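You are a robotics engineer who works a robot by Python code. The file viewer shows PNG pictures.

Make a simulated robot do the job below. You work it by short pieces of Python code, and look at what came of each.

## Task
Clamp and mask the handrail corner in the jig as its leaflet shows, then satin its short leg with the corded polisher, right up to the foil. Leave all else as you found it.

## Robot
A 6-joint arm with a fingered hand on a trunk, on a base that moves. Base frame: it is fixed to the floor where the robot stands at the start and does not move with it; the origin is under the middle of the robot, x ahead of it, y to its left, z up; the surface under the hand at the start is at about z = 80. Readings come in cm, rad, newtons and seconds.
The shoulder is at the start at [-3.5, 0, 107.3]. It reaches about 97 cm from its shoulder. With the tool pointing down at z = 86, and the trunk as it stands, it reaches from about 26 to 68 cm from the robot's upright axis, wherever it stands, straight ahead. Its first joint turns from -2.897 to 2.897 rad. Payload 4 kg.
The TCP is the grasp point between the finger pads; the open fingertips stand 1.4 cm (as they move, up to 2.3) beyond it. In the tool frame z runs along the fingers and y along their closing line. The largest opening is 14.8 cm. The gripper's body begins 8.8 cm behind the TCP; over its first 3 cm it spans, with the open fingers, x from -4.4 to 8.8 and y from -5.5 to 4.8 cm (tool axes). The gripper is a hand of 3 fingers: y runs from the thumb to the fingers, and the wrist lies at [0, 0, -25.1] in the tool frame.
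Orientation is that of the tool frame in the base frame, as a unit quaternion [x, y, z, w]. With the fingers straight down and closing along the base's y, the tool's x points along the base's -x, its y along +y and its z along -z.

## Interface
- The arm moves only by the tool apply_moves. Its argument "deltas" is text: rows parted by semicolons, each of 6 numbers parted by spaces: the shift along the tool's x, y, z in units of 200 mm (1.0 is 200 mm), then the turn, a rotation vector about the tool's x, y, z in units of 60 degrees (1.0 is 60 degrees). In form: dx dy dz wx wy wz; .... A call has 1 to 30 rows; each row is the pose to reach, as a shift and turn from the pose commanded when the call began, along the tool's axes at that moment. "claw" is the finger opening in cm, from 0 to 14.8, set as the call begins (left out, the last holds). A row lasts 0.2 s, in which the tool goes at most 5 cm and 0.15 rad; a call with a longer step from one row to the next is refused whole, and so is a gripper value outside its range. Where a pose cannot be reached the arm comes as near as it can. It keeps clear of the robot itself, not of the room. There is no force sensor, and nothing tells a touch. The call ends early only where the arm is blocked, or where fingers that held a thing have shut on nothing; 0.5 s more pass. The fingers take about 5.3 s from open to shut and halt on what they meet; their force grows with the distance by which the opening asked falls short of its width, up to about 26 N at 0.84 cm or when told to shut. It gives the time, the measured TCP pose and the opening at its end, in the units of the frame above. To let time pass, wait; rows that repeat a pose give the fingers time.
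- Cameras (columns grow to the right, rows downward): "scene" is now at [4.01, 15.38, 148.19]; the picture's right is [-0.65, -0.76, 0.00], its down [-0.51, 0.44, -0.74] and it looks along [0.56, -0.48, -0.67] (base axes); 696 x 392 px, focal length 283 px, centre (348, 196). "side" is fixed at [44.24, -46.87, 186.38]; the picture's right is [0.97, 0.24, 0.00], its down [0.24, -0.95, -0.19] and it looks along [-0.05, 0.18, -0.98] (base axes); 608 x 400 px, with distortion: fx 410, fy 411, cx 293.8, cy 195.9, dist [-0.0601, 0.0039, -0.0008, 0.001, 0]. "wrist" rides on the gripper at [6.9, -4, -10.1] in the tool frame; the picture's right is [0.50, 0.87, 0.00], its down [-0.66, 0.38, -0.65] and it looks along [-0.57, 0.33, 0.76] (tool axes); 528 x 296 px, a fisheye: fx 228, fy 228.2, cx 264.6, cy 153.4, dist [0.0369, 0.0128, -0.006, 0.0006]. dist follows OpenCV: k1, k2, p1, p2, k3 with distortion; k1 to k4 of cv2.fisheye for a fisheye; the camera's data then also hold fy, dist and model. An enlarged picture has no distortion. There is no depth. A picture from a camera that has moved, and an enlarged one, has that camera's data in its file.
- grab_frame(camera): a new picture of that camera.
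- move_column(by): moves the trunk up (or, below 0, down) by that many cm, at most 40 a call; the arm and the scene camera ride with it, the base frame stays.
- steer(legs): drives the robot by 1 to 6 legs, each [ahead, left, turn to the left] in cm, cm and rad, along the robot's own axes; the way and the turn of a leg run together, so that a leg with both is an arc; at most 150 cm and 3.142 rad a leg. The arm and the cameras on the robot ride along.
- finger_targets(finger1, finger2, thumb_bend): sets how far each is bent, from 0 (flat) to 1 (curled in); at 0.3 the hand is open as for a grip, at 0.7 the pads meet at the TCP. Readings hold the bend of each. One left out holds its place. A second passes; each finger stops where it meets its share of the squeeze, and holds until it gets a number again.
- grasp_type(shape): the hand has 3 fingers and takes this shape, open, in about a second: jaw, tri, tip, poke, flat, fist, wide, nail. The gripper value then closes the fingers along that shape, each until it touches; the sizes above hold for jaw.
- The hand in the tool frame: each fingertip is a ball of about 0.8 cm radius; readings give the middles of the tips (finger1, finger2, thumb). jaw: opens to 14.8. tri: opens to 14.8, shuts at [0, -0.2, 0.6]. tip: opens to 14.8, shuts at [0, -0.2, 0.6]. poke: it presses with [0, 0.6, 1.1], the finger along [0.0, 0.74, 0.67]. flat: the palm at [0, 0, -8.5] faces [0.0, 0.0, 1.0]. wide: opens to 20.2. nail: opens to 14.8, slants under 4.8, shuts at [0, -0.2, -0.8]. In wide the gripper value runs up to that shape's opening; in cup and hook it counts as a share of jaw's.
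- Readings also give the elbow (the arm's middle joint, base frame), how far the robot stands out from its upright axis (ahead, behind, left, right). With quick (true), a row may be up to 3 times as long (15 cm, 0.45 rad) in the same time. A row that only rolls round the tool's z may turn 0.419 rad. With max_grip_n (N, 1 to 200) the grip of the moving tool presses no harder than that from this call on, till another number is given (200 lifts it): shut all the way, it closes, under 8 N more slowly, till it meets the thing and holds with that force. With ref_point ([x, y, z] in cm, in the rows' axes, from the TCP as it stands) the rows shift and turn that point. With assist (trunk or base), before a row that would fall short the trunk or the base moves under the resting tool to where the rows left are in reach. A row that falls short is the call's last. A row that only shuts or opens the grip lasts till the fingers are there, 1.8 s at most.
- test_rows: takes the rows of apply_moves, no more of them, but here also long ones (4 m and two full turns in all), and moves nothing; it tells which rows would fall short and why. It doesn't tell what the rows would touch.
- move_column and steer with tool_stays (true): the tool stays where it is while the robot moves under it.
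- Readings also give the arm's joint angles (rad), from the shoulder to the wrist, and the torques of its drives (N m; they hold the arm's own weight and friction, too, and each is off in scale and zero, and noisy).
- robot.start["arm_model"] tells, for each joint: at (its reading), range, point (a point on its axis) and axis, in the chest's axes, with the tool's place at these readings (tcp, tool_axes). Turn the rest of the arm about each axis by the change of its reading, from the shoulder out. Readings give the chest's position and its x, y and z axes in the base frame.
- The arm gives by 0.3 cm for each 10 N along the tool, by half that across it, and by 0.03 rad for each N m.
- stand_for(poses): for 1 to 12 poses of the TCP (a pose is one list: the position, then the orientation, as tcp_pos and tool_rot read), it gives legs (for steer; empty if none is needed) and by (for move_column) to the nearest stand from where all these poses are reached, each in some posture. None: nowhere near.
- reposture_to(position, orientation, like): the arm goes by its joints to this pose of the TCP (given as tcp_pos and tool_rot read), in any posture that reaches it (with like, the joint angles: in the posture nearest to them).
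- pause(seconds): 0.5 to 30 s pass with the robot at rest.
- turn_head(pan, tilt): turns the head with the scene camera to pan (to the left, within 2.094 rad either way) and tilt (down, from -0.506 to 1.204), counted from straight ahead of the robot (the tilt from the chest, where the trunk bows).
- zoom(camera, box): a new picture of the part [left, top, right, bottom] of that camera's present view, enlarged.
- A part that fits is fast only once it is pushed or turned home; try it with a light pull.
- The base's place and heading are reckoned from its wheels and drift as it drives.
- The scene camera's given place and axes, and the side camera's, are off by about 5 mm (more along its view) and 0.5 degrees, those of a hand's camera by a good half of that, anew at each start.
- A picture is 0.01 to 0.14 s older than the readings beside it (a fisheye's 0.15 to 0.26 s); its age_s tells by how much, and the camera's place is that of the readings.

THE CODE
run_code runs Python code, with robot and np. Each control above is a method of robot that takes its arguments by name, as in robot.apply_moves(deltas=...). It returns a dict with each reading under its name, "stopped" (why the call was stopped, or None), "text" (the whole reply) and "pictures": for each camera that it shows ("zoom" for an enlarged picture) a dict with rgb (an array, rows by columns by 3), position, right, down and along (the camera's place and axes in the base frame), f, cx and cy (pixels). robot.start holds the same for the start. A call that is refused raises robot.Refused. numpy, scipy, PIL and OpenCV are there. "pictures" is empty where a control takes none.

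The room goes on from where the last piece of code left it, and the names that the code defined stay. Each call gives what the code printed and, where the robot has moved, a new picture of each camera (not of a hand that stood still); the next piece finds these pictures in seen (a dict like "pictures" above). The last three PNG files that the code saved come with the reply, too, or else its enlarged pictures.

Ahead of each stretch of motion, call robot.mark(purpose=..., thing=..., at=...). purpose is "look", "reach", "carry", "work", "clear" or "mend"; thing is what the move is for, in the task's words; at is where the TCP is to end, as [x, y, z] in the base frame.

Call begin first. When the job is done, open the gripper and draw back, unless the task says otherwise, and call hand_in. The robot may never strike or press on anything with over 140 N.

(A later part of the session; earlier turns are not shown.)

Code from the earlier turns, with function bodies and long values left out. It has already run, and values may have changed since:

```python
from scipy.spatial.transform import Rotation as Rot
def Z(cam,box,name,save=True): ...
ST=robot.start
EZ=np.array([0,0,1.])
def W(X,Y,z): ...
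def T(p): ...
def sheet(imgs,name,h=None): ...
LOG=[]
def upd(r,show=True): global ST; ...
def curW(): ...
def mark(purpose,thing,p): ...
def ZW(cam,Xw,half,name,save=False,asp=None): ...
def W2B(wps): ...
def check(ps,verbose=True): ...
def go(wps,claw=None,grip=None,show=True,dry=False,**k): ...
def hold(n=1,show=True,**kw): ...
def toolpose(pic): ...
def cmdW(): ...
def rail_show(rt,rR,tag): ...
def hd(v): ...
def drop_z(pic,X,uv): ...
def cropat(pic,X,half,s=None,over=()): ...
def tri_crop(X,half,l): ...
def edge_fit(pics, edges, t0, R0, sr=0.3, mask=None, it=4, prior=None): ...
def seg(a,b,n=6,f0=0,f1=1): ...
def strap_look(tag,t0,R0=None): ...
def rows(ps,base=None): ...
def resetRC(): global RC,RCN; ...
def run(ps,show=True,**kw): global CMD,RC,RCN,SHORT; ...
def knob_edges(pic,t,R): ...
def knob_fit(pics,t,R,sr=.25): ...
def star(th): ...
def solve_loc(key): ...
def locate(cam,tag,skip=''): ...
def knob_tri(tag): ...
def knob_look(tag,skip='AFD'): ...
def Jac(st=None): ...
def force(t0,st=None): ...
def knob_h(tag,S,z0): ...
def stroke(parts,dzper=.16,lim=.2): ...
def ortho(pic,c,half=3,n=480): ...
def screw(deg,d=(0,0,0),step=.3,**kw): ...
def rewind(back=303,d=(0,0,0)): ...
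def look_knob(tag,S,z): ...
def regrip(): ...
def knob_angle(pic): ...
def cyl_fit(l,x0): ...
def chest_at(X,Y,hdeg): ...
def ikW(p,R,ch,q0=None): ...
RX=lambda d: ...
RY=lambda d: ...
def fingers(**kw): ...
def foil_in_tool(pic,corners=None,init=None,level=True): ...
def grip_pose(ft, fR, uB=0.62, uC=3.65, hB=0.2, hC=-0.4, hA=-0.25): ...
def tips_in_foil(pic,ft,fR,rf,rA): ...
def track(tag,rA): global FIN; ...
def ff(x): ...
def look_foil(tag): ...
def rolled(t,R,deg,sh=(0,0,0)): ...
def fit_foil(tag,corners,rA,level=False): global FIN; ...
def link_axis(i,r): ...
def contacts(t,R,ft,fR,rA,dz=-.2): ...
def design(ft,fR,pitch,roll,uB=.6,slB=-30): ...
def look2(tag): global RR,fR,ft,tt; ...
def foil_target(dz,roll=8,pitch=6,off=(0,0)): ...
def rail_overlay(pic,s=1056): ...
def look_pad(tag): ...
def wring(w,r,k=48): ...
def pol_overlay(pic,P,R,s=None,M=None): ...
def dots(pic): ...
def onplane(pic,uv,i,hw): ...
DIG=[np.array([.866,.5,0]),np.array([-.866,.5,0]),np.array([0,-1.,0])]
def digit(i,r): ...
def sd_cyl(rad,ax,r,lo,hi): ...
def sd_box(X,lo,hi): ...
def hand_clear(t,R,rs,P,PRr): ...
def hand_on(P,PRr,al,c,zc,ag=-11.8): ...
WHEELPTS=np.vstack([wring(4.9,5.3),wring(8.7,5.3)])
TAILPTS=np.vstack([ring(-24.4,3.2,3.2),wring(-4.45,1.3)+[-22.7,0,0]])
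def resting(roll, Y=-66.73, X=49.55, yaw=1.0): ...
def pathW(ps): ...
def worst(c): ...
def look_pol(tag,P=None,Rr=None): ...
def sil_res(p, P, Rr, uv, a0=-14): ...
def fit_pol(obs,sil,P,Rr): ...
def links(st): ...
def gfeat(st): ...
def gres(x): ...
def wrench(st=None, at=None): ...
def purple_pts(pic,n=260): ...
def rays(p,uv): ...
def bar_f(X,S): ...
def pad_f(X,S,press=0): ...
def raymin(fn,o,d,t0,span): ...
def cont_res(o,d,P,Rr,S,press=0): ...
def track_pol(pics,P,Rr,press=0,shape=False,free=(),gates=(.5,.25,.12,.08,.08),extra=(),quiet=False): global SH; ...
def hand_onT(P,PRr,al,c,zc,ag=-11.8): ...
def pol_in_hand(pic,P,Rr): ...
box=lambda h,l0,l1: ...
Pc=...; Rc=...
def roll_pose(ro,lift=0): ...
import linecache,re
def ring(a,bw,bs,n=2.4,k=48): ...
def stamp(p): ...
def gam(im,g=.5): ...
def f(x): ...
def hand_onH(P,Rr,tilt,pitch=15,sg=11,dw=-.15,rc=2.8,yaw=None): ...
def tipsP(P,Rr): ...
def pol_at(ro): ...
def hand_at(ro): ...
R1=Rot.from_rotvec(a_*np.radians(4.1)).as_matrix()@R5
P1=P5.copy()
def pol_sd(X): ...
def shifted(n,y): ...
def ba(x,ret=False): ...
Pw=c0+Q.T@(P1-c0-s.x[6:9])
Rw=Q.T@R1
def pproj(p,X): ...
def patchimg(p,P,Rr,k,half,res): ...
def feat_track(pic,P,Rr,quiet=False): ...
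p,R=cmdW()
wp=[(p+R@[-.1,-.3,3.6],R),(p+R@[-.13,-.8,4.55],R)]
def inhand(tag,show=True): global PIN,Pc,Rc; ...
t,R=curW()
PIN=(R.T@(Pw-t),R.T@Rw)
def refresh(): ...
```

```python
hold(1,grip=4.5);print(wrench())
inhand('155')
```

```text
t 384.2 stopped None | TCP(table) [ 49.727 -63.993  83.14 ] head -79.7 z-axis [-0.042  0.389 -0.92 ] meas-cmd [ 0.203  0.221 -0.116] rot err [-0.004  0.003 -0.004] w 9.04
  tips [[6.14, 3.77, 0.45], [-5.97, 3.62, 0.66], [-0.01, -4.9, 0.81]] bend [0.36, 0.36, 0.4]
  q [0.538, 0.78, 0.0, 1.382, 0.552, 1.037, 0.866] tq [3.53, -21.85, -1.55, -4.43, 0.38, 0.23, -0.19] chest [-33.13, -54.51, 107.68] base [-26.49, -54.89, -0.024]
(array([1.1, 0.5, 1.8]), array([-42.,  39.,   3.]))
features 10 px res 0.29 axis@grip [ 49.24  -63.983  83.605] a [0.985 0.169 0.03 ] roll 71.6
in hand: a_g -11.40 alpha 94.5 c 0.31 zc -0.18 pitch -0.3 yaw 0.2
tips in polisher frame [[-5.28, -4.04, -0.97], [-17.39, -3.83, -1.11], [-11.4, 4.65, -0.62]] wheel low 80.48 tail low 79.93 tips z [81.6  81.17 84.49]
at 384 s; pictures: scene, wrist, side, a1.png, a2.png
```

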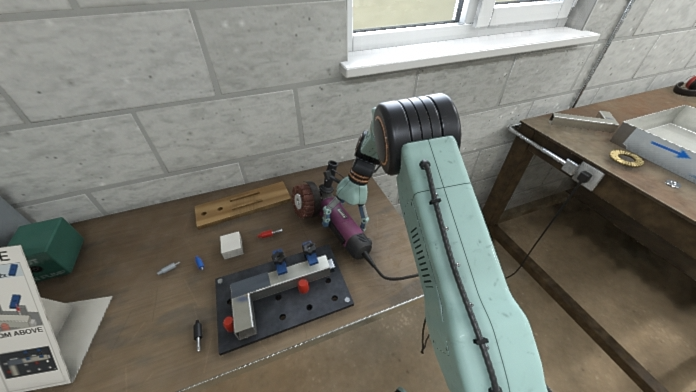

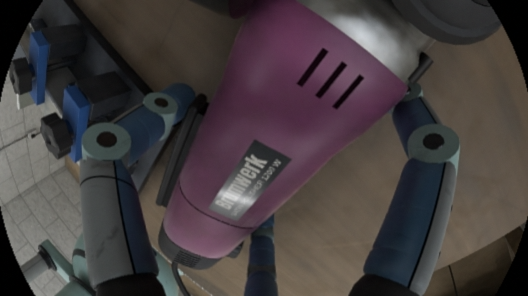

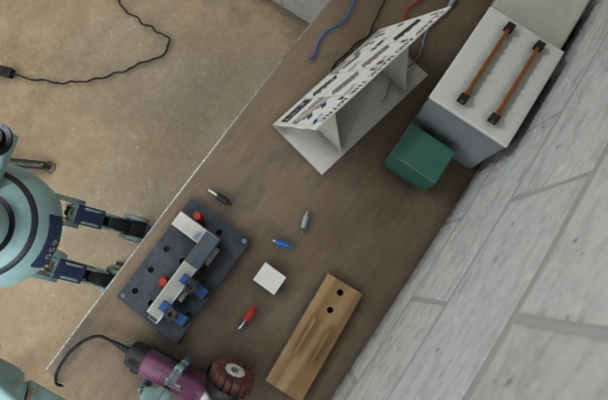

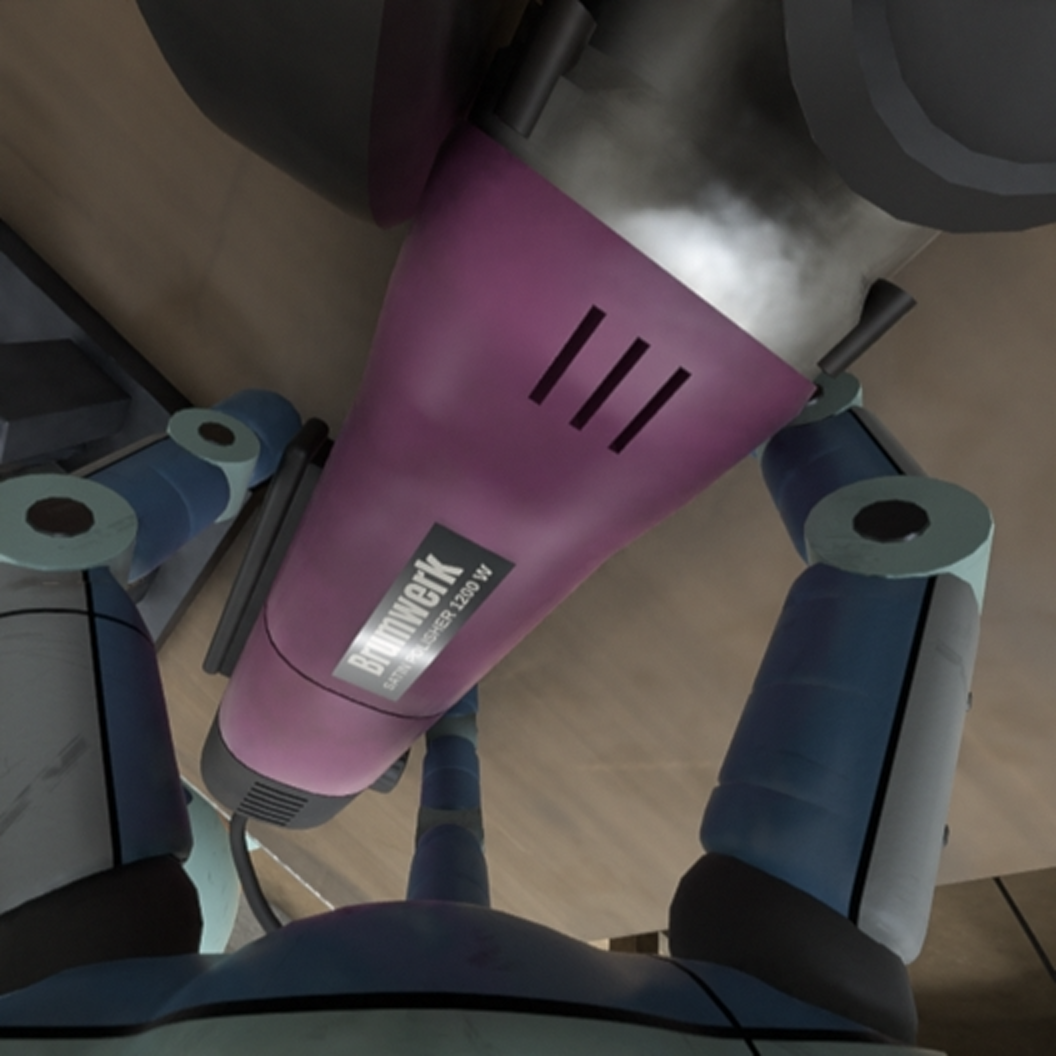

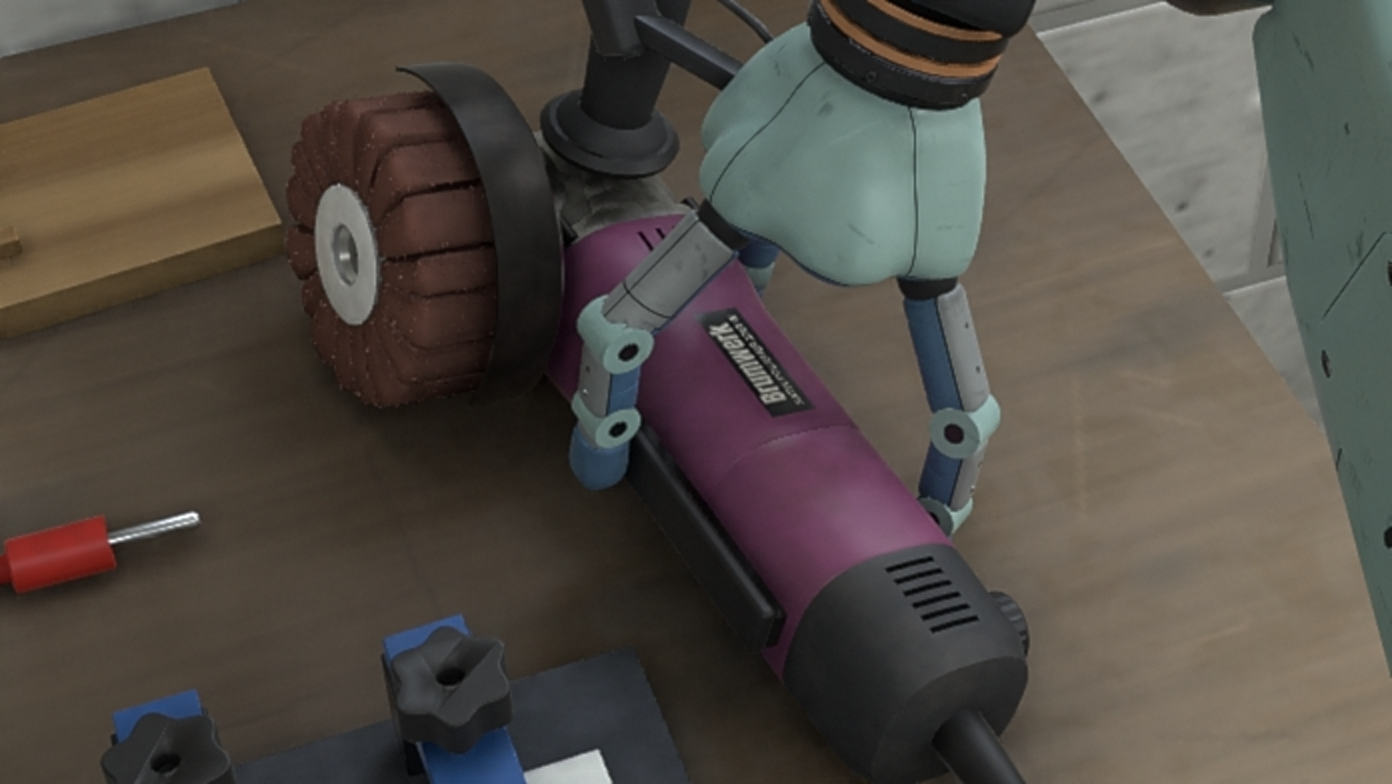

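```python
p,R=cmdW();d=R@DIG[2];ax=Pc-Rc[:,0]*11.4;a_=Rc[:,0]
wp=[]
for ang,dd,dz in [(3,.25,0),(6,.6,.1),(8,.95,.2),(10,1.15,.4),(11,1.15,.8),(12,1.15,1.4),(12,1.15,2.0),(12,1.15,2.3)]:
    Q=Rot.from_rotvec(a_*np.radians(ang)).as_matrix();wp.append((ax+Q@(p+d*dd-ax)+EZ*dz,Q@R))
ps=W2B(wp);check(ps);W0=wrench()
mark('carry','corded polisher',W(14.5,-40,90.5))
run(ps,grip=200);print(wrench())
PIN=(PIN[0]+np.array([0,1.0,0]),PIN[1])
inhand('156')
```

```text
rows 8 max err 0.00 qmin [0.557 0.796 0.    1.31  0.595 1.086 0.769] qmax [0.597 0.829 0.    1.365 0.701 1.247 0.832] qend [0.597 0.812 0.    1.31  0.698 1.247 0.778]
t 386.2 stopped None | TCP(table) [ 49.465 -63.558  85.67 ] head -80.1 z-axis [-0.081  0.567 -0.82 ] meas-cmd [ 0.129 -0.348 -0.5  ] rot err [-0.005 -0.002  0.009] w 9.19
  tips [[6.15, 4.43, 0.51], [-5.97, 3.9, 0.65], [0.04, -4.38, 0.9]] bend [0.34, 0.35, 0.4]
  q [0.597, 0.822, 0.0, 1.307, 0.693, 1.239, 0.785] tq [-0.48, -26.81, -1.69, -5.11, 2.08, 2.19, -0.26] chest [-32.99, -54.65, 107.86] base [-26.49, -54.89, -0.024]
(array([ 4.5, -7.6, -6.7]), array([ 7., 84., 32.]))
features 3 px res 0.16 axis@grip [ 51.226 -63.202  81.426] a [0.877 0.105 0.47 ] roll 80.9
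in hand: a_g -11.34 alpha 119.5 c -2.24 zc 3.41 pitch -23.4 yaw 13.4
tips in polisher frame [[-7.11, -3.38, -0.39], [-17.8, -2.48, 5.26], [-10.65, 4.83, 5.53]] wheel low 82.40 tail low 72.65 tips z [82.82 82.85 87.46]
at 386 s; pictures: scene, wrist, side, a1.png, a2.png
```

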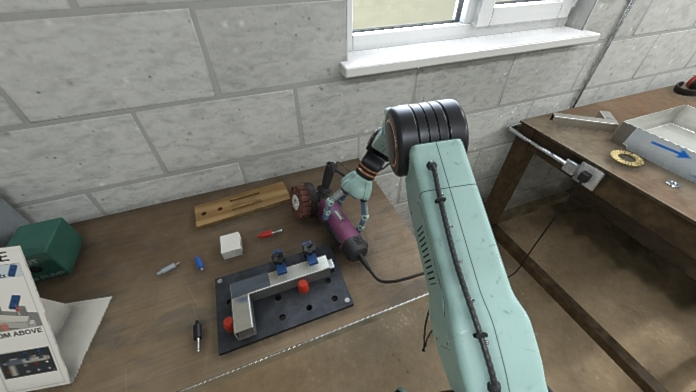

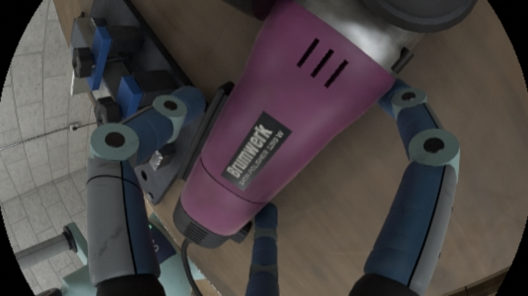

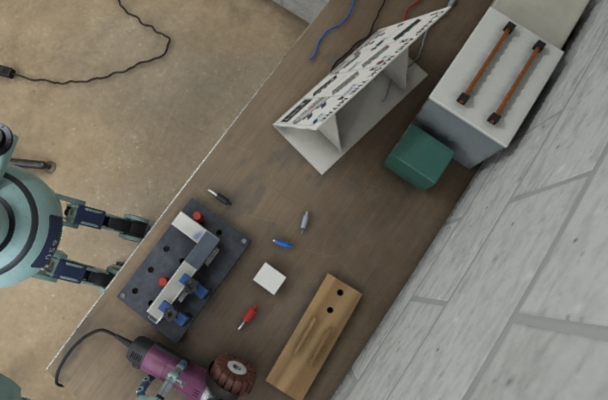

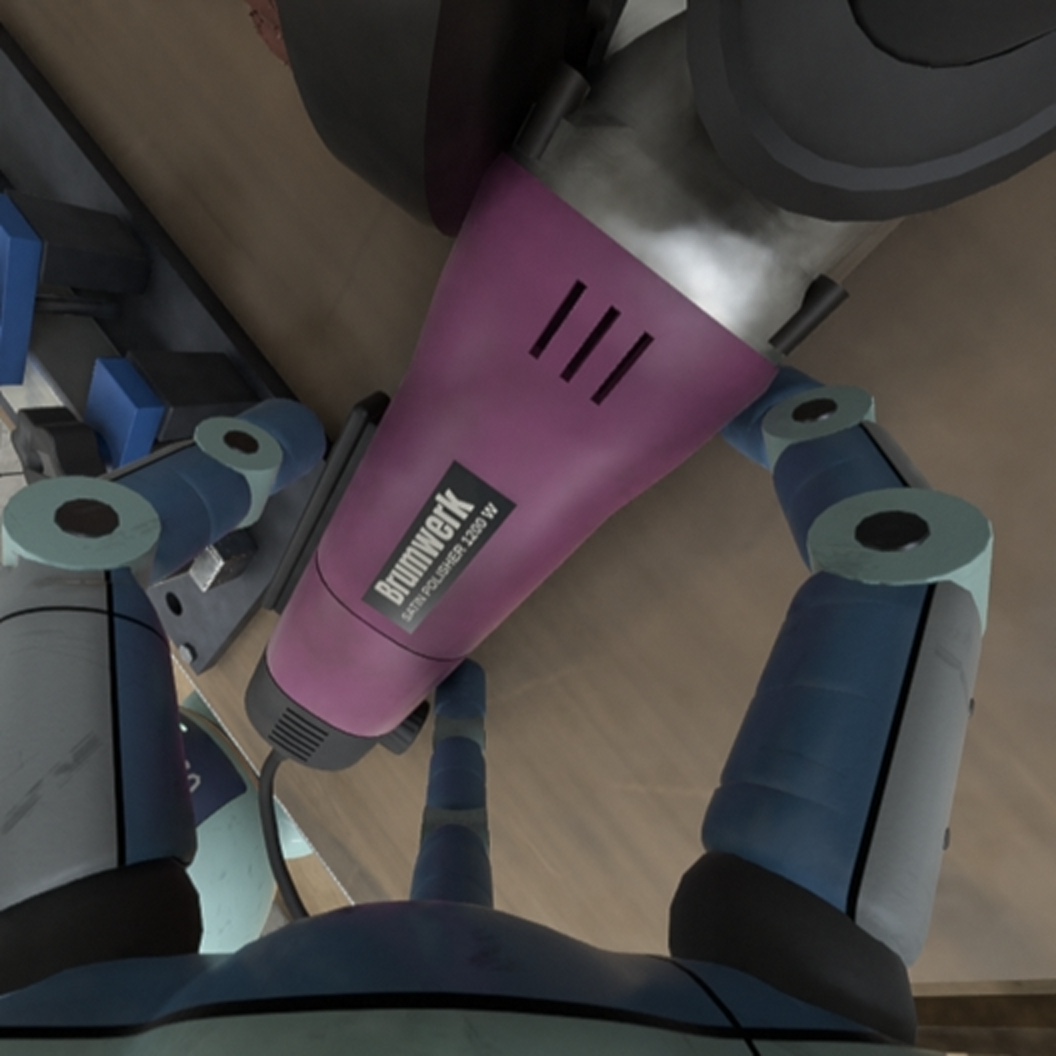

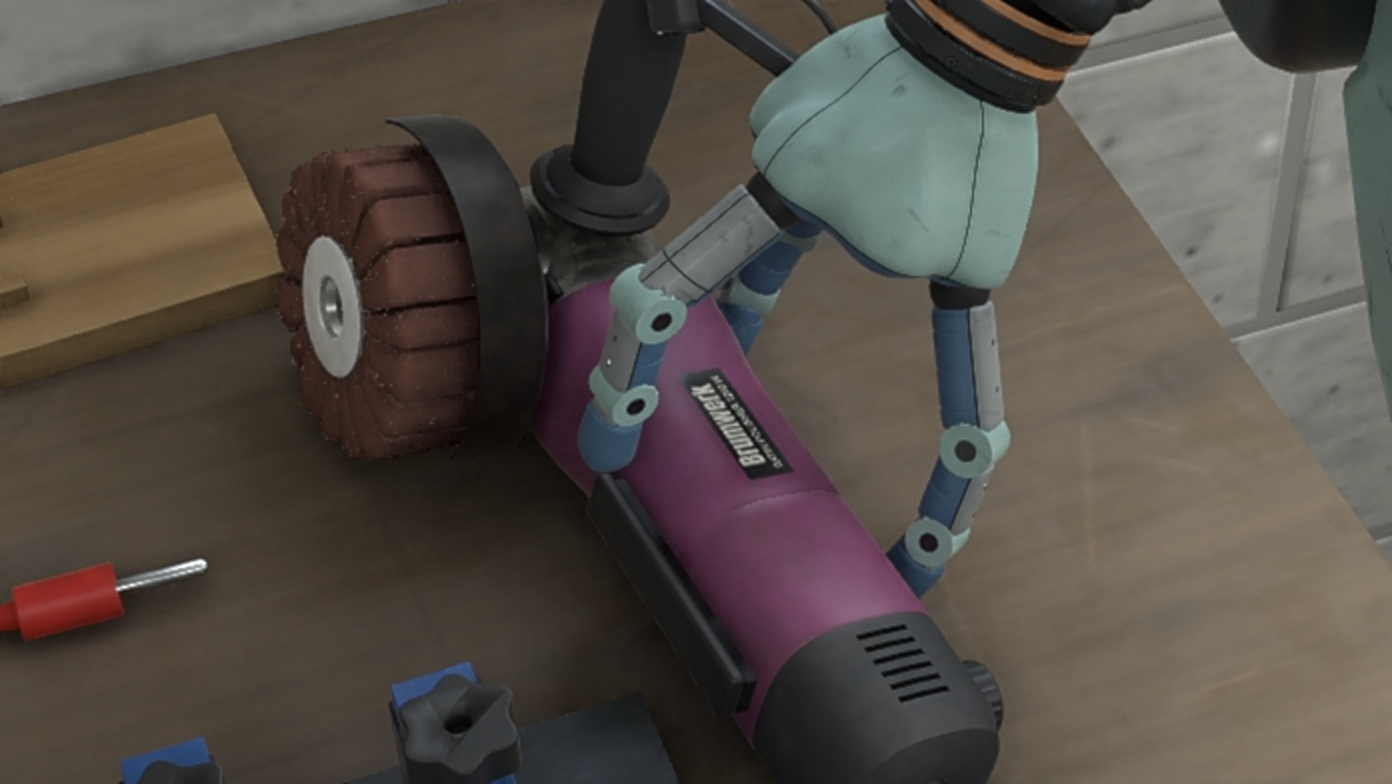

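```python
Pe,Re=P1+W(-.2,1.0,.1),R1
Pc,Rc=feat_track('w156',Pe,Re);Pc,Rc=feat_track('w156',Pc,Rc);PIN=pol_in_hand('w156',Pc,Rc)
print(((np.array(ST['fingertips'])-PIN[0])@PIN[1]).round(2).tolist())
z1=ZW('scene',Pc+Rc@[-14,3.5,0],30,'c156p');z2=ZW('side',Pc+Rc@[-14,3.5,0],32,'s156p');z3=stamp(Z('wrist',[150,55,260,190],'w156p',False))
sheet([gam(z1['rgb'],.6)],'a1',784);sheet([gam(z2['rgb'],.6)],'a2',800);sheet([gam(z3['rgb'],.6)],'a3',800)
```

```text
features 13 px res 0.35 axis@grip [ 49.054 -63.104  83.586] a [0.989 0.143 0.026] roll 72.8
features 13 px res 0.33 axis@grip [ 49.058 -63.127  83.581] a [0.989 0.143 0.027] roll 73.2
in hand: a_g -11.36 alpha 108.1 c -0.75 zc 2.03 pitch -1.2 yaw -0.4
[[-5.2, -3.89, 0.19], [-17.32, -3.5, 0.45], [-11.37, 4.53, 2.68]]
at 386 s; pictures: a1.png, a2.png, a3.png
```

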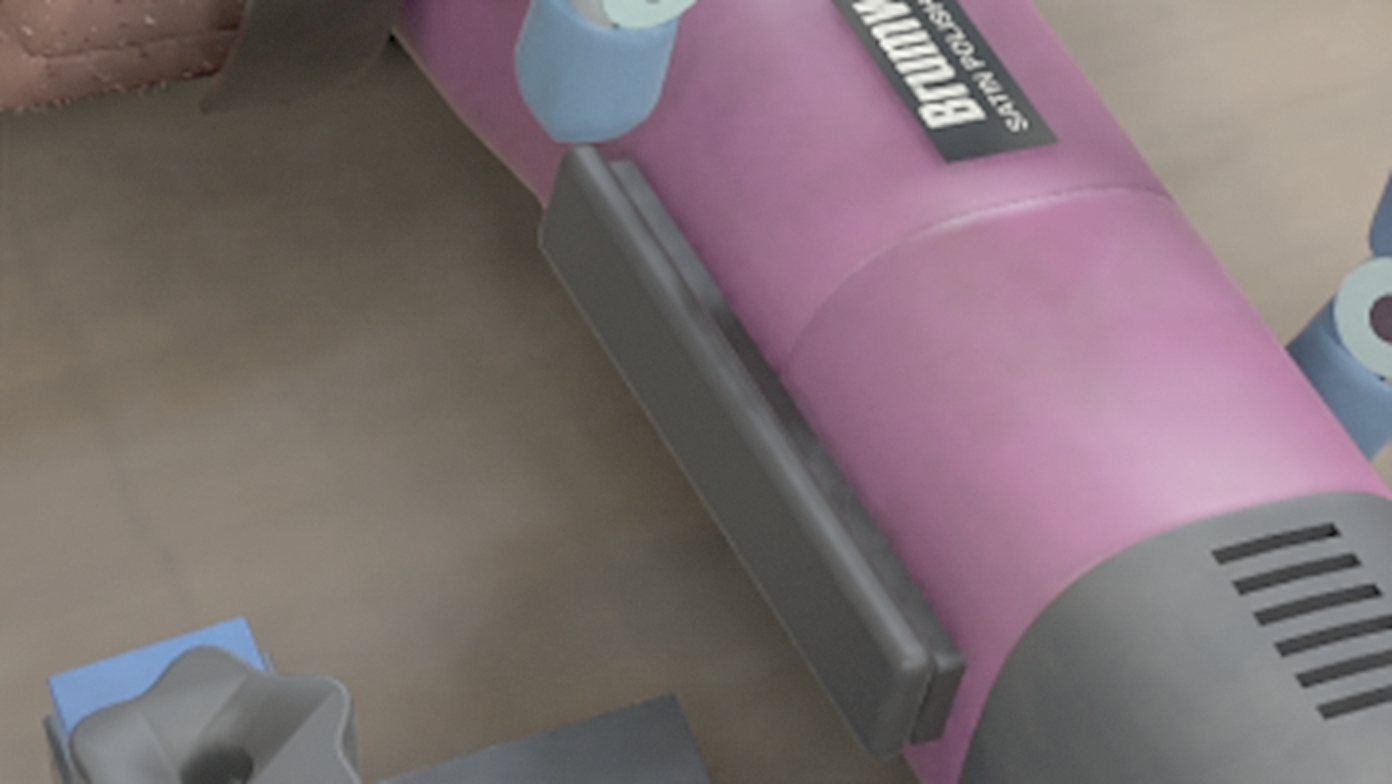

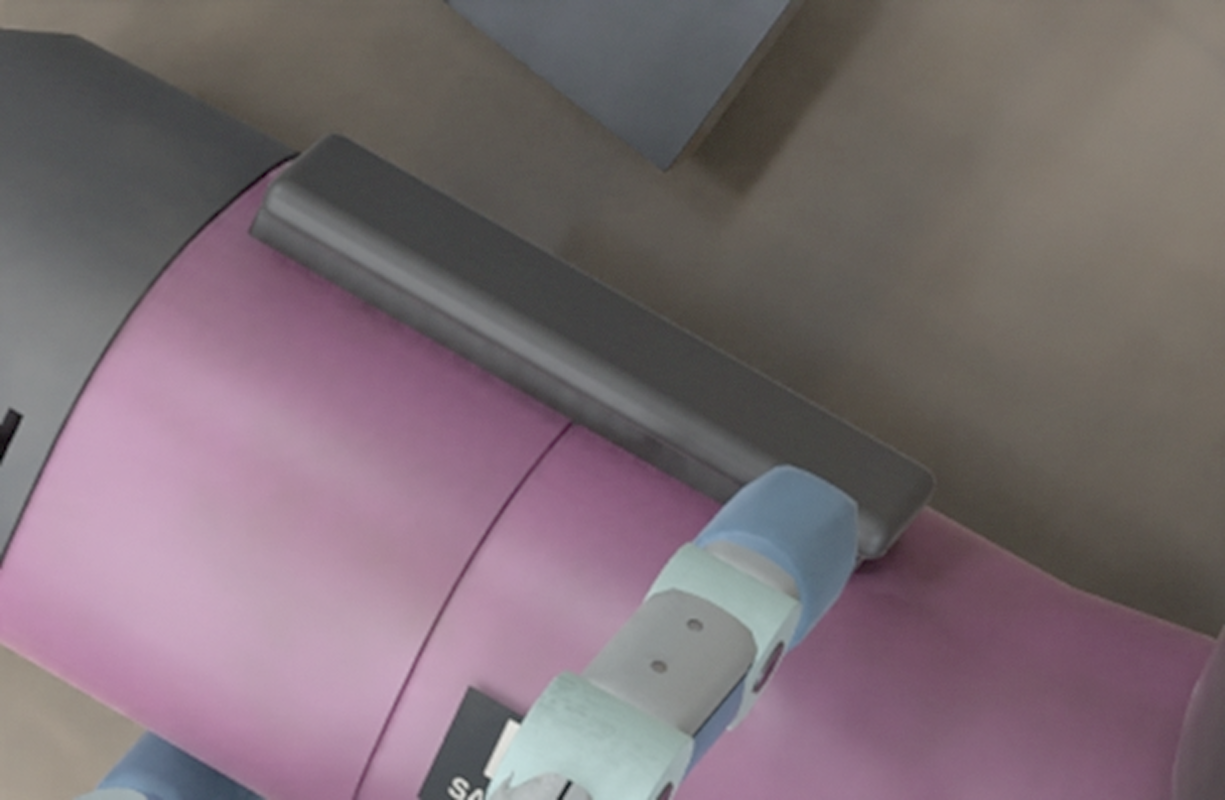

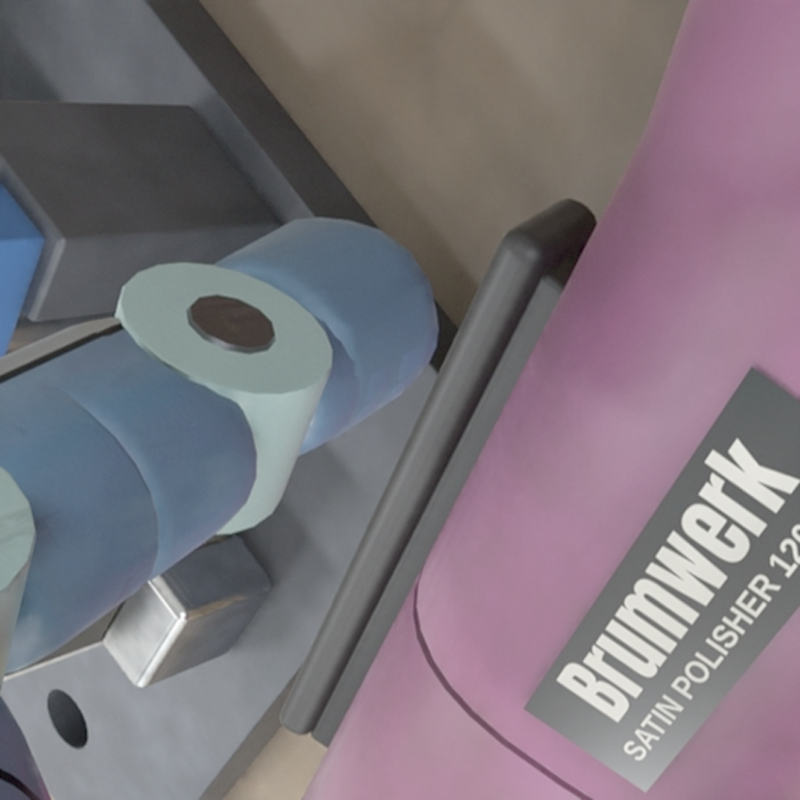

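```python
BN=[.3,.37,.42,.455,.48,.508,.65,.69];RN=[8.2,7.0,6.1,5.45,4.9,4.45,1.72,.92]
last=None
for st in LOG:
    if 'fingertips' not in st: continue
    tp=np.array(st['fingertips']);b=np.array(st['bend']);r=np.array([tp[i]@DIG[i] for i in range(3)]);lat=np.array([np.cross(DIG[i],tp[i])[2] for i in range(3)])
    off=r-np.interp(b,BN,RN)
    if st['shape']=='jaw' and (abs(off).max()>.35 or abs(lat).max()>.3) and (last is None or abs(tp-last).max()>.12):
        print(st['time_s'],'b',b,'r',r.round(2),'off',off.round(2),'lat',lat.round(2),'z',tp[:,2]);last=tp
src={k:''.join(v[2]) for k,v in linecache.cache.items() if isinstance(k,str) and k.startswith('code') and len(v)>2}
for k in sorted(src,key=lambda s:int(s[4:])):
    for l in src[k].split('\n'):
        if ('fingers(' in l or 'grip=' in l) and not l.startswith('def'): print(k,l[:150])
```

```text
42.1 b [0.59 0.59 0.58] r [2.83 2.95 2.34] off [-0.05  0.07 -0.73] lat [ 0.05 -0.06 -0.06] z [0.57 0.59 0.27]
50.3 b [0.57 0.54 0.55] r [3.24 3.69 3.48] off [-0.02 -0.15 -0.16] lat [ 0.31 -0.04 -0.07] z [0.69 0.56 0.67]
59.3 b [0.68 0.71 0.53] r [1.61 0.74 3.91] off [ 0.49 -0.18 -0.12] lat [ 0.26 -0.8   0.  ] z [0.11 0.16 0.63]
61.7 b [0.68 0.72 0.52] r [1.59 0.65 4.07] off [ 0.47 -0.27 -0.15] lat [ 0.11 -0.68  0.  ] z [0.05 0.22 0.61]
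72.3 b [0.68 0.72 0.52] r [1.47 0.65 4.02] off [ 0.35 -0.27 -0.2 ] lat [ 0.04 -0.68 -0.03] z [0.1  0.22 0.47]
178.6 b [0.63 0.65 0.63] r [2.21 1.93 1.82] off [ 0.11  0.21 -0.28] lat [-0.41 -0.52  0.  ] z [0.49 0.49 0.36]
185.7 b [0.63 0.66 0.63] r [2.13 1.64 1.98] off [ 0.03  0.12 -0.12] lat [-0.72 -0.67 -0.03] z [0.47 0.38 0.46]
186.8 b [0.63 0.65 0.63] r [2.13 1.89 1.98] off [ 0.02  0.17 -0.12] lat [-0.54 -0.59 -0.03] z [0.53 0.39 0.46]
187.9 b [0.63 0.65 0.63] r [2.13 1.9  1.98] off [ 0.02  0.18 -0.12] lat [-0.54 -0.68 -0.03] z [0.53 0.55 0.46]
189.0 b [0.63 0.65 0.63] r [2.09 1.83 1.98] off [-0.01  0.11 -0.12] lat [-0.6  -0.78 -0.03] z [0.52 0.38 0.46]
190.1 b [0.68 0.63 0.63] r [1.46 2.07 1.92] off [ 0.34 -0.03 -0.18] lat [-0.75 -1.09  0.01] z [0.45 0.43 0.49]
191.2 b [0.69 0.65 0.64] r [1.29 1.93 1.62] off [ 0.37  0.21 -0.29] lat [-0.9  -1.58  0.03] z [0.28 0.37 0.36]
201.9 b [0.65 0.64 0.6 ] r [1.97 1.92 2.3 ] off [ 0.25  0.   -0.38] lat [-0.11  0.08 -0.02] z [0.48 0.49 0.34]
259.7 b [0.64 0.65 0.63] r [2.08 1.93 1.87] off [ 0.17  0.21 -0.23] lat [-0.36 -0.31 -0.04] z [0.48 0.5  0.51]
266.4 b [0.62 0.66 0.62] r [2.28 1.57 1.97] off [-0.02  0.05 -0.33] lat [-0.68 -0.7   0.  ] z [0.66 0.5  0.55]
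268.2 b [0.62 0.66 0.62] r [2.31 1.54 1.97] off [ 0.01  0.02 -0.33] lat [-0.9  -0.85  0.  ] z [0.56 0.52 0.55]
341.3 b [0.45 0.57 0.5 ] r [5.39 3.42 4.51] off [-0.15  0.16 -0.07] lat [ 0.12  0.75 -0.12] z [0.6  0.25 0.59]
360.0 b [0.66 0.65 0.46] r [1.99 2.06 5.28] off [ 0.47  0.34 -0.06] lat [ 1.24 -1.25  0.  ] z [-0.13 -0.07  0.62]
362.5 b [0.6  0.59 0.47] r [2.85 2.95 4.74] off [ 0.17  0.08 -0.38] lat [ 0.92 -0.73  0.01] z [0.25 0.42 0.52]
364.5 b [0.65 0.65 0.46] r [2.04 2.   5.1 ] off [ 0.32  0.28 -0.24] lat [ 0.74 -0.81 -0.01] z [0.26 0.17 0.59]
code40 rel((0,0,.5),v=.2,grip=2)
code41 hold(1,claw=3.15,grip=200)
code55 hold(1,claw=7.2,grip=200)
code63 go([(at_z(g,91)+W(-1,0,0),Rdown(h1-4)),(at_z(g,86.8),Rdown(h1))],claw=4.7,blend=3,grip=6)
code65 hold(1,claw=0,grip=6)
code73 run([(CMD[0]+[0,0,.08],CMD[1])]*8,claw=0,grip=6)
code79 run([(CMD[0]-[0,0,.15],CMD[1])]*5,claw=0,grip=18)
code87 run([(CMD[0]+W(0,.03,.55),CMD[1])]*4,claw=0,grip=200)
code94 run([(CMD[0]-[0,0,d],CMD[1]) for d in (0,.08,.16,.16,.16)],claw=0,grip=18)
code100 run([(CMD[0]+W(-.01,-.04,.03),CMD[1])]*3,show=False,claw=0,grip=200)
code106 fingers(finger1=.695,finger2=.695,thumb_bend=.41)
code109 run([(CMD[0]+[0,0,np.clip(.45-e[2],-.2,.2)],CMD[1])],grip=4)
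code109 fingers(thumb_bend=float(b))
code110 fingers(thumb_bend=.508)
code115 fingers(thumb_bend=.455)
code123 fingers(thumb_bend=.365)
code123 fingers(finger1=bf,finger2=bf)
code126 fingers(thumb_bend=.462)
code128 fingers(thumb_bend=.496)
code130 fingers(thumb_bend=.504)
code132 fingers(thumb_bend=.482)
code134 go([tg],v=.4,w=.04,vend=.15,acc=.15,grip=1.5)
code138 fingers(thumb_bend=.509)
code139 fingers(thumb_bend=.517)
code140 fingers(thumb_bend=.523)
code146 fingers(thumb_bend=.47)
code147 fingers(thumb_bend=.445)
code150 go([(p0+W(-.15,0,1.1),interpR(R0,Rp,.1)),(pp_+EZ*1.3,interpR(R0,Rp,.9)),(pp_+EZ*.55,Rp)],v=1.2,w=.1,acc=.4,vend=.25,blend=1.0,grip=200)
code168 fingers(finger1=.468,finger2=.575,thumb_bend=.512)
code171 fingers(finger1=.52)
code173 fingers(finger2=.585,thumb_bend=.535);print(wrench())
code200 fingers(finger1=.51,finger2=.33,thumb_bend=.51)
code201 fingers(finger1=.69,thumb_bend=.66);print(wrench(),force(T0));print(tipsP(Pb,Rb))
code213 go(wp,v=1.5,blend=.6,grip=3);print(wrench())
code214 fingers(thumb_bend=.66);print(wrench())
code216 hold(1,grip=4.5);print(wrench())
code217 run(ps,grip=200);print(wrench())
code219         if ('fingers(' in l or 'grip=' in l) and not l.startswith('def'): print(k,l[:150])
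at 386 s; pictures: none, as the robot has not moved
```

```python
for st in LOG:
    if 'fingertips' not in st or st['time_s']<275: continue
    tp=np.array(st['fingertips']);b=np.array(st['bend']);r=np.array([tp[i]@DIG[i] for i in range(3)]);lat=np.array([np.cross(DIG[i],tp[i])[2] for i in range(3)])
    off=r-np.interp(b,BN,RN)
    if abs(off).max()>.3 or abs(lat).max()>.3 or st['time_s']>338:
        print(st['time_s'],st['shape'],'b',b,'r',r.round(2),'off',off.round(2),'lat',lat.round(2),'z',tp[:,2],wrench(st)[0])
for k in range(166,184):
    print('#',k,[l[:130] for l in src.get('code%d'%k,'').split('\n') if re.search(r'\b(fingers|go|run|hold|rel)\(',l) and 'dry' not in l])
```

```text
293.8 fingers b [0.69 0.69 0.36] r [0.97 0.94 7.64] off [0.05 0.02 0.47] lat [ 0.08 -0.03 -0.01] z [0.59 0.63 0.63] [-1.2 -0.7 -0.2]
295.1 fingers b [0.66 0.66 0.36] r [1.55 1.52 7.64] off [0.03 0.   0.47] lat [ 0.06 -0.06 -0.01] z [0.68 0.55 0.63] [-3.4 -2.5 -0.4]
296.0 fingers b [0.65 0.65 0.36] r [1.71 1.73 7.64] off [-0.01  0.01  0.47] lat [-0.   -0.08 -0.01] z [0.6  0.64 0.63] [-2.2 -1.1 -0.7]
297.3 fingers b [0.65 0.65 0.45] r [1.71 1.73 6.36] off [-0.01  0.01  0.82] lat [-0.   -0.08 -0.08] z [0.6  0.64 0.8 ] [-1.7 -0.9 -0.1]
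338.4 jaw b [0.41 0.41 0.42] r [6.11 6.19 6.2 ] off [-0.17 -0.09  0.1 ] lat [-0.01 -0.06  0.06] z [0.65 0.61 0.56] [-2.4  0.1  0.2]
339.8 jaw b [0.41 0.41 0.42] r [6.11 6.19 6.2 ] off [-0.17 -0.09  0.1 ] lat [-0.01 -0.06  0.06] z [0.65 0.61 0.56] [ 1.4 -2.7  2. ]
341.3 jaw b [0.45 0.57 0.5 ] r [5.39 3.42 4.51] off [-0.15  0.16 -0.07] lat [ 0.12  0.75 -0.12] z [0.6  0.25 0.59] [ 0.1 -3.9 -3.1]
342.3 fingers b [0.43 0.57 0.52] r [5.73 3.28 4.01] off [-0.19  0.02 -0.21] lat [0.02 0.47 0.02] z [0.57 0.74 0.58] [-1.1 -7.4 -2.2]
346.1 fingers b [0.45 0.55 0.51] r [5.31 3.63 4.43] off [-0.24 -0.01  0.02] lat [-0.05 -0.06  0.02] z [0.6  0.71 0.57] [ 2.7 -2.4  4. ]
347.0 fingers b [0.46 0.54 0.51] r [5.31 3.6  4.43] off [-0.03 -0.24  0.02] lat [-0.02  0.11  0.02] z [0.61 0.81 0.57] [ 2.  -0.2  3.2]
348.0 fingers b [0.45 0.56 0.54] r [5.41 3.43 3.88] off [-0.13 -0.02  0.05] lat [ 0.2   0.12 -0.06] z [0.58 0.6  0.77] [-5.1 -3.5  6.2]
349.1 fingers b [0.46 0.58 0.5 ] r [5.28 3.09 4.19] off [-0.06  0.03 -0.39] lat [-0.09  0.28 -0.07] z [0.66 0.37 0.5 ] [ 1.6 -2.5 -5.6]
351.1 fingers b [0.45 0.6  0.54] r [5.38 2.69 3.65] off [-0.16  0.01 -0.18] lat [-0.12  0.18  0.07] z [0.68 0.27 0.62] [-0.9 -0.4  4.2]
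352.6 jaw b [0.4  0.41 0.4 ] r [6.36 6.2  6.29] off [-0.1  -0.08 -0.17] lat [-0.03  0.06 -0.07] z [0.59 0.64 0.58] [ 0.3 -0.2 -0.3]
357.6 jaw b [0.42 0.41 0.43] r [5.98 6.   6.04] off [-0.12 -0.28  0.13] lat [-0.    0.01  0.01] z [0.57 0.58 0.61] [-0.9  0.1  0.2]
358.5 jaw b [0.42 0.41 0.43] r [5.94 6.   6.04] off [-0.16 -0.28  0.13] lat [-0.09  0.01  0.01] z [0.6  0.58 0.61] [ 1.9 -0.5  0.3]
360.0 jaw b [0.66 0.65 0.46] r [1.99 2.06 5.28] off [ 0.47  0.34 -0.06] lat [ 1.24 -1.25  0.  ] z [-0.13 -0.07  0.62] [ 2.5 -5.5  0.5]
362.5 jaw b [0.6  0.59 0.47] r [2.85 2.95 4.74] off [ 0.17  0.08 -0.38] lat [ 0.92 -0.73  0.01] z [0.25 0.42 0.52] [-0.  -8.1  6.3]
364.5 jaw b [0.65 0.65 0.46] r [2.04 2.   5.1 ] off [ 0.32  0.28 -0.24] lat [ 0.74 -0.81 -0.01] z [0.26 0.17 0.59] [-1.   6.9 10.3]
366.2 jaw b [0.43 0.43 0.42] r [5.72 5.68 5.82] off [-0.19 -0.23 -0.28] lat [-0.01 -0.02  0.  ] z [0.55 0.55 0.58] [-0.2  0.4  0. ]
369.6 jaw b [0.43 0.43 0.43] r [5.72 5.72 5.82] off [-0.19 -0.19 -0.09] lat [-0.01 -0.06  0.  ] z [0.55 0.62 0.58] [ 2.7 -0.7 -0.4]
370.6 fingers b [0.51 0.33 0.51] r [4.42 7.6  4.32] off [ 0.01 -0.09 -0.09] lat [-0.01 -0.04 -0.04] z [0.65 0.63 0.63] [-2.7  0.9 -0.4]
372.0 fingers b [0.51 0.33 0.51] r [4.42 7.6  4.32] off [ 0.01 -0.09 -0.09] lat [-0.01 -0.04 -0.04] z [0.65 0.63 0.63] [ 5.  -1.8 -0.6]
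373.3 fingers b [0.58 0.33 0.67] r [2.85 7.6  0.95] off [-0.22 -0.09 -0.37] lat [ 0.51 -0.04 -0.03] z [1.09 0.63 0.35] [ 4.8  3.3 -2.8]
375.3 fingers b [0.59 0.33 0.64] r [2.56 7.6  1.32] off [-0.31 -0.09 -0.59] lat [ 0.25 -0.04  0.  ] z [1.1  0.63 0.16] [-7.   4.1 -3.6]
376.9 fingers b [0.69 0.33 0.66] r [0.92 7.6  1.57] off [ 0.   -0.09  0.05] lat [ 0.06 -0.04 -0.05] z [0.57 0.63 0.58] [ 1.1 -0.7 -0.5]
380.6 jaw b [0.37 0.37 0.38] r [6.89 6.99 7.03] off [-0.11 -0.01  0.21] lat [-0.01 -0.01 -0.05] z [0.62 0.52 0.57] [ 1.8  0.1 -0.6]
382.1 jaw b [0.36 0.37 0.38] r [7.15 6.99 7.03] off [-0.02 -0.01  0.21] lat [ 0.11 -0.01 -0.05] z [0.61 0.52 0.57] [ 2.9 -2.7 -0.8]
383.4 fingers b [0.36 0.37 0.39] r [7.17 6.99 5.46] off [ 0.   -0.01 -1.18] lat [ 0.19 -0.01  0.03] z [0.53 0.52 0.78] [-1.1 -1.3  0.1]
384.2 fingers b [0.36 0.36 0.4 ] r [7.2  6.98 4.9 ] off [ 0.03 -0.19 -1.56] lat [ 0.19 -0.15 -0.01] z [0.45 0.66 0.81] [1.1 0.5 1.8]
386.2 fingers b [0.34 0.35 0.4 ] r [7.54 7.12 4.38] off [ 0.03 -0.22 -2.08] lat [ 0.76 -0.39  0.04] z [0.51 0.65 0.9 ] [ 4.5 -7.6 -6.7]
# 166 ["    mark('reach','polisher',g1[0]);go(wps,claw=10.7,**kw)"]
# 167 ['go([g1],v=.9,vend=.3,acc=.4)', 'if np.linalg.norm(cur()[0]-CMD[0])<.35: hold(1,claw=7.9)']
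# 168 ['fingers(finger1=.468,finger2=.575,thumb_bend=.512)']
# 169 ['go(wps,v=1,w=.085,acc=.35,vend=.3,blend=.6)']
# 170 []
# 171 ['fingers(finger1=.52)']
# 172 []
# 173 ['fingers(finger2=.585,thumb_bend=.535);print(wrench())', 'rel((0,0,1.3),v=.35,vend=.25);print(wrench())']
# 174 []
# 175 []
# 176 []
# 177 []
# 178 []
# 179 ['go([tg],v=.6,w=.07,acc=.3,vend=.25);print(wrench())', 'hold(1,claw=11.0);print(wrench())']
# 180 []
# 181 ["    mark('mend','polisher',g1[0]);go(wps,claw=10.5,**kw);look_pol('141')"]
# 182 []
# 183 []
at 386 s; pictures: none, as the robot has not moved
```

```python
t,Rt=toolpose('w156');p,R=cmdW()
gA=hand_onT(Pc,Rc,96.5,.75,-.1,-11.45);gB=hand_onT(Pc,Rc,96.5,-.05,-.1,-11.45)
g0=hand_onT(Pc,Rc,107,.6,2.0,-11.45)
corr=W(-.12,0,.1)
wp=[(g[0]+corr,g[1]) for g in (g0,gA,gB)]
ps=go(wp,dry=True,v=.9,w=.07,acc=.5,vend=.35,blend=.5)
for i,(t_,R_) in enumerate(pathW(ps)): print(T(t_).round(2),hand_clear(t_,R_,[7,7,min(7,4.38+.3*(i+1))],Pc,Rc))
```

```text
rows 8 max err 0.00 qmin [0.525 0.751 0.    1.322 0.573 1.007 0.771] qmax [0.609 0.818 0.    1.432 0.698 1.233 0.879] qend [0.525 0.751 0.    1.432 0.573 1.007 0.879]
[ 49.36 -63.47  85.96] {'f1': {'barrel': -1.44}, 'f2': {'barrel': -0.86}, 'th': {}, 'body': {}, 'cam': {'handle': 0.57}}
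[ 49.41 -63.91  85.62] {'f1': {'barrel': -0.89}, 'f2': {'barrel': -0.41}, 'th': {'paddle': 1.58}, 'body': {}, 'cam': {'handle': 0.47}}
[ 49.46 -64.47  85.13] {'f1': {'barrel': -0.14}, 'f2': {'barrel': 0.22}, 'th': {'barrel': 1.22, 'paddle': 1.21}, 'body': {}, 'cam': {'handle': 0.43}}
[ 49.45 -64.4   84.53] {'f1': {'barrel': 0.06}, 'f2': {'barrel': 0.38, 'table': 1.33}, 'th': {'barrel': 1.06, 'paddle': 0.51}, 'body': {}, 'cam': {'handle': 0.55}}
[ 49.42 -64.05  83.9 ] {'f1': {'barrel': 0.01, 'table': 1.21}, 'f2': {'barrel': 0.33, 'table': 0.89}, 'th': {'barrel': 1.27, 'paddle': 0.23}, 'body': {}, 'cam': {'handle': 0.88}}
[ 49.38 -63.7   83.42] {'f1': {'barrel': -0.11, 'table': 0.89}, 'f2': {'barrel': 0.21, 'table': 0.57}, 'th': {'paddle': 0.67}, 'body': {}, 'cam': {'handle': 1.3}}
[ 49.32 -63.27  83.5 ] {'f1': {'barrel': -0.54, 'table': 0.99}, 'f2': {'barrel': -0.22, 'table': 0.67}, 'th': {'paddle': 1.36}, 'body': {}, 'cam': {}}
[ 49.27 -62.99  83.62] {'f1': {'barrel': -0.84, 'table': 1.11}, 'f2': {'barrel': -0.52, 'table': 0.79}, 'th': {}, 'body': {}, 'cam': {}}
at 386 s; pictures: none, as the robot has not moved
```

```python
mark('mend','corded polisher',wp[-1][0])
go(wp,v=.9,w=.07,acc=.5,vend=.35,blend=.5,claw=12.2,grip=200);print(wrench())
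t,R=curW();PIN=(R.T@(Pc-t),R.T@Rc)
inhand('157')
```

```text
rows 8 max err 0.00 qmin [0.525 0.751 0.    1.322 0.573 1.007 0.771] qmax [0.609 0.818 0.    1.432 0.698 1.233 0.879] qend [0.525 0.751 0.    1.432 0.573 1.007 0.879]
t 388.3 stopped None | TCP(table) [ 49.296 -63.034  83.39 ] head -81.2 z-axis [-0.035  0.396 -0.918] meas-cmd [ 0.023 -0.042 -0.228] rot err [ 0.002 -0.002  0.002] w 12.25
  tips [[6.01, 3.73, 0.56], [-6.0, 3.46, 0.64], [0.0, -6.89, 0.57]] bend [0.36, 0.37, 0.37]
  q [0.525, 0.761, 0.0, 1.419, 0.572, 1.011, 0.883] tq [1.67, -23.41, -1.12, -5.12, 1.0, 0.66, -0.11] chest [-33.02, -54.61, 107.86] base [-26.49, -54.9, -0.024]
(array([ 0.4, -2.7, -1.3]), array([-21.,  21.,   3.]))
features 10 px res 0.29 axis@grip [ 48.905 -62.915  83.552] a [0.99  0.137 0.028] roll 72.2
in hand: a_g -11.45 alpha 95.5 c 0.35 zc -0.08 pitch -0.1 yaw -0.1
tips in polisher frame [[-5.43, -3.98, -1.04], [-17.44, -3.73, -1.07], [-11.46, 6.57, -0.02]] wheel low 80.33 tail low 79.91 tips z [81.52 81.24 85.55]
at 388 s; pictures: scene, wrist, side, a1.png, a2.png
```

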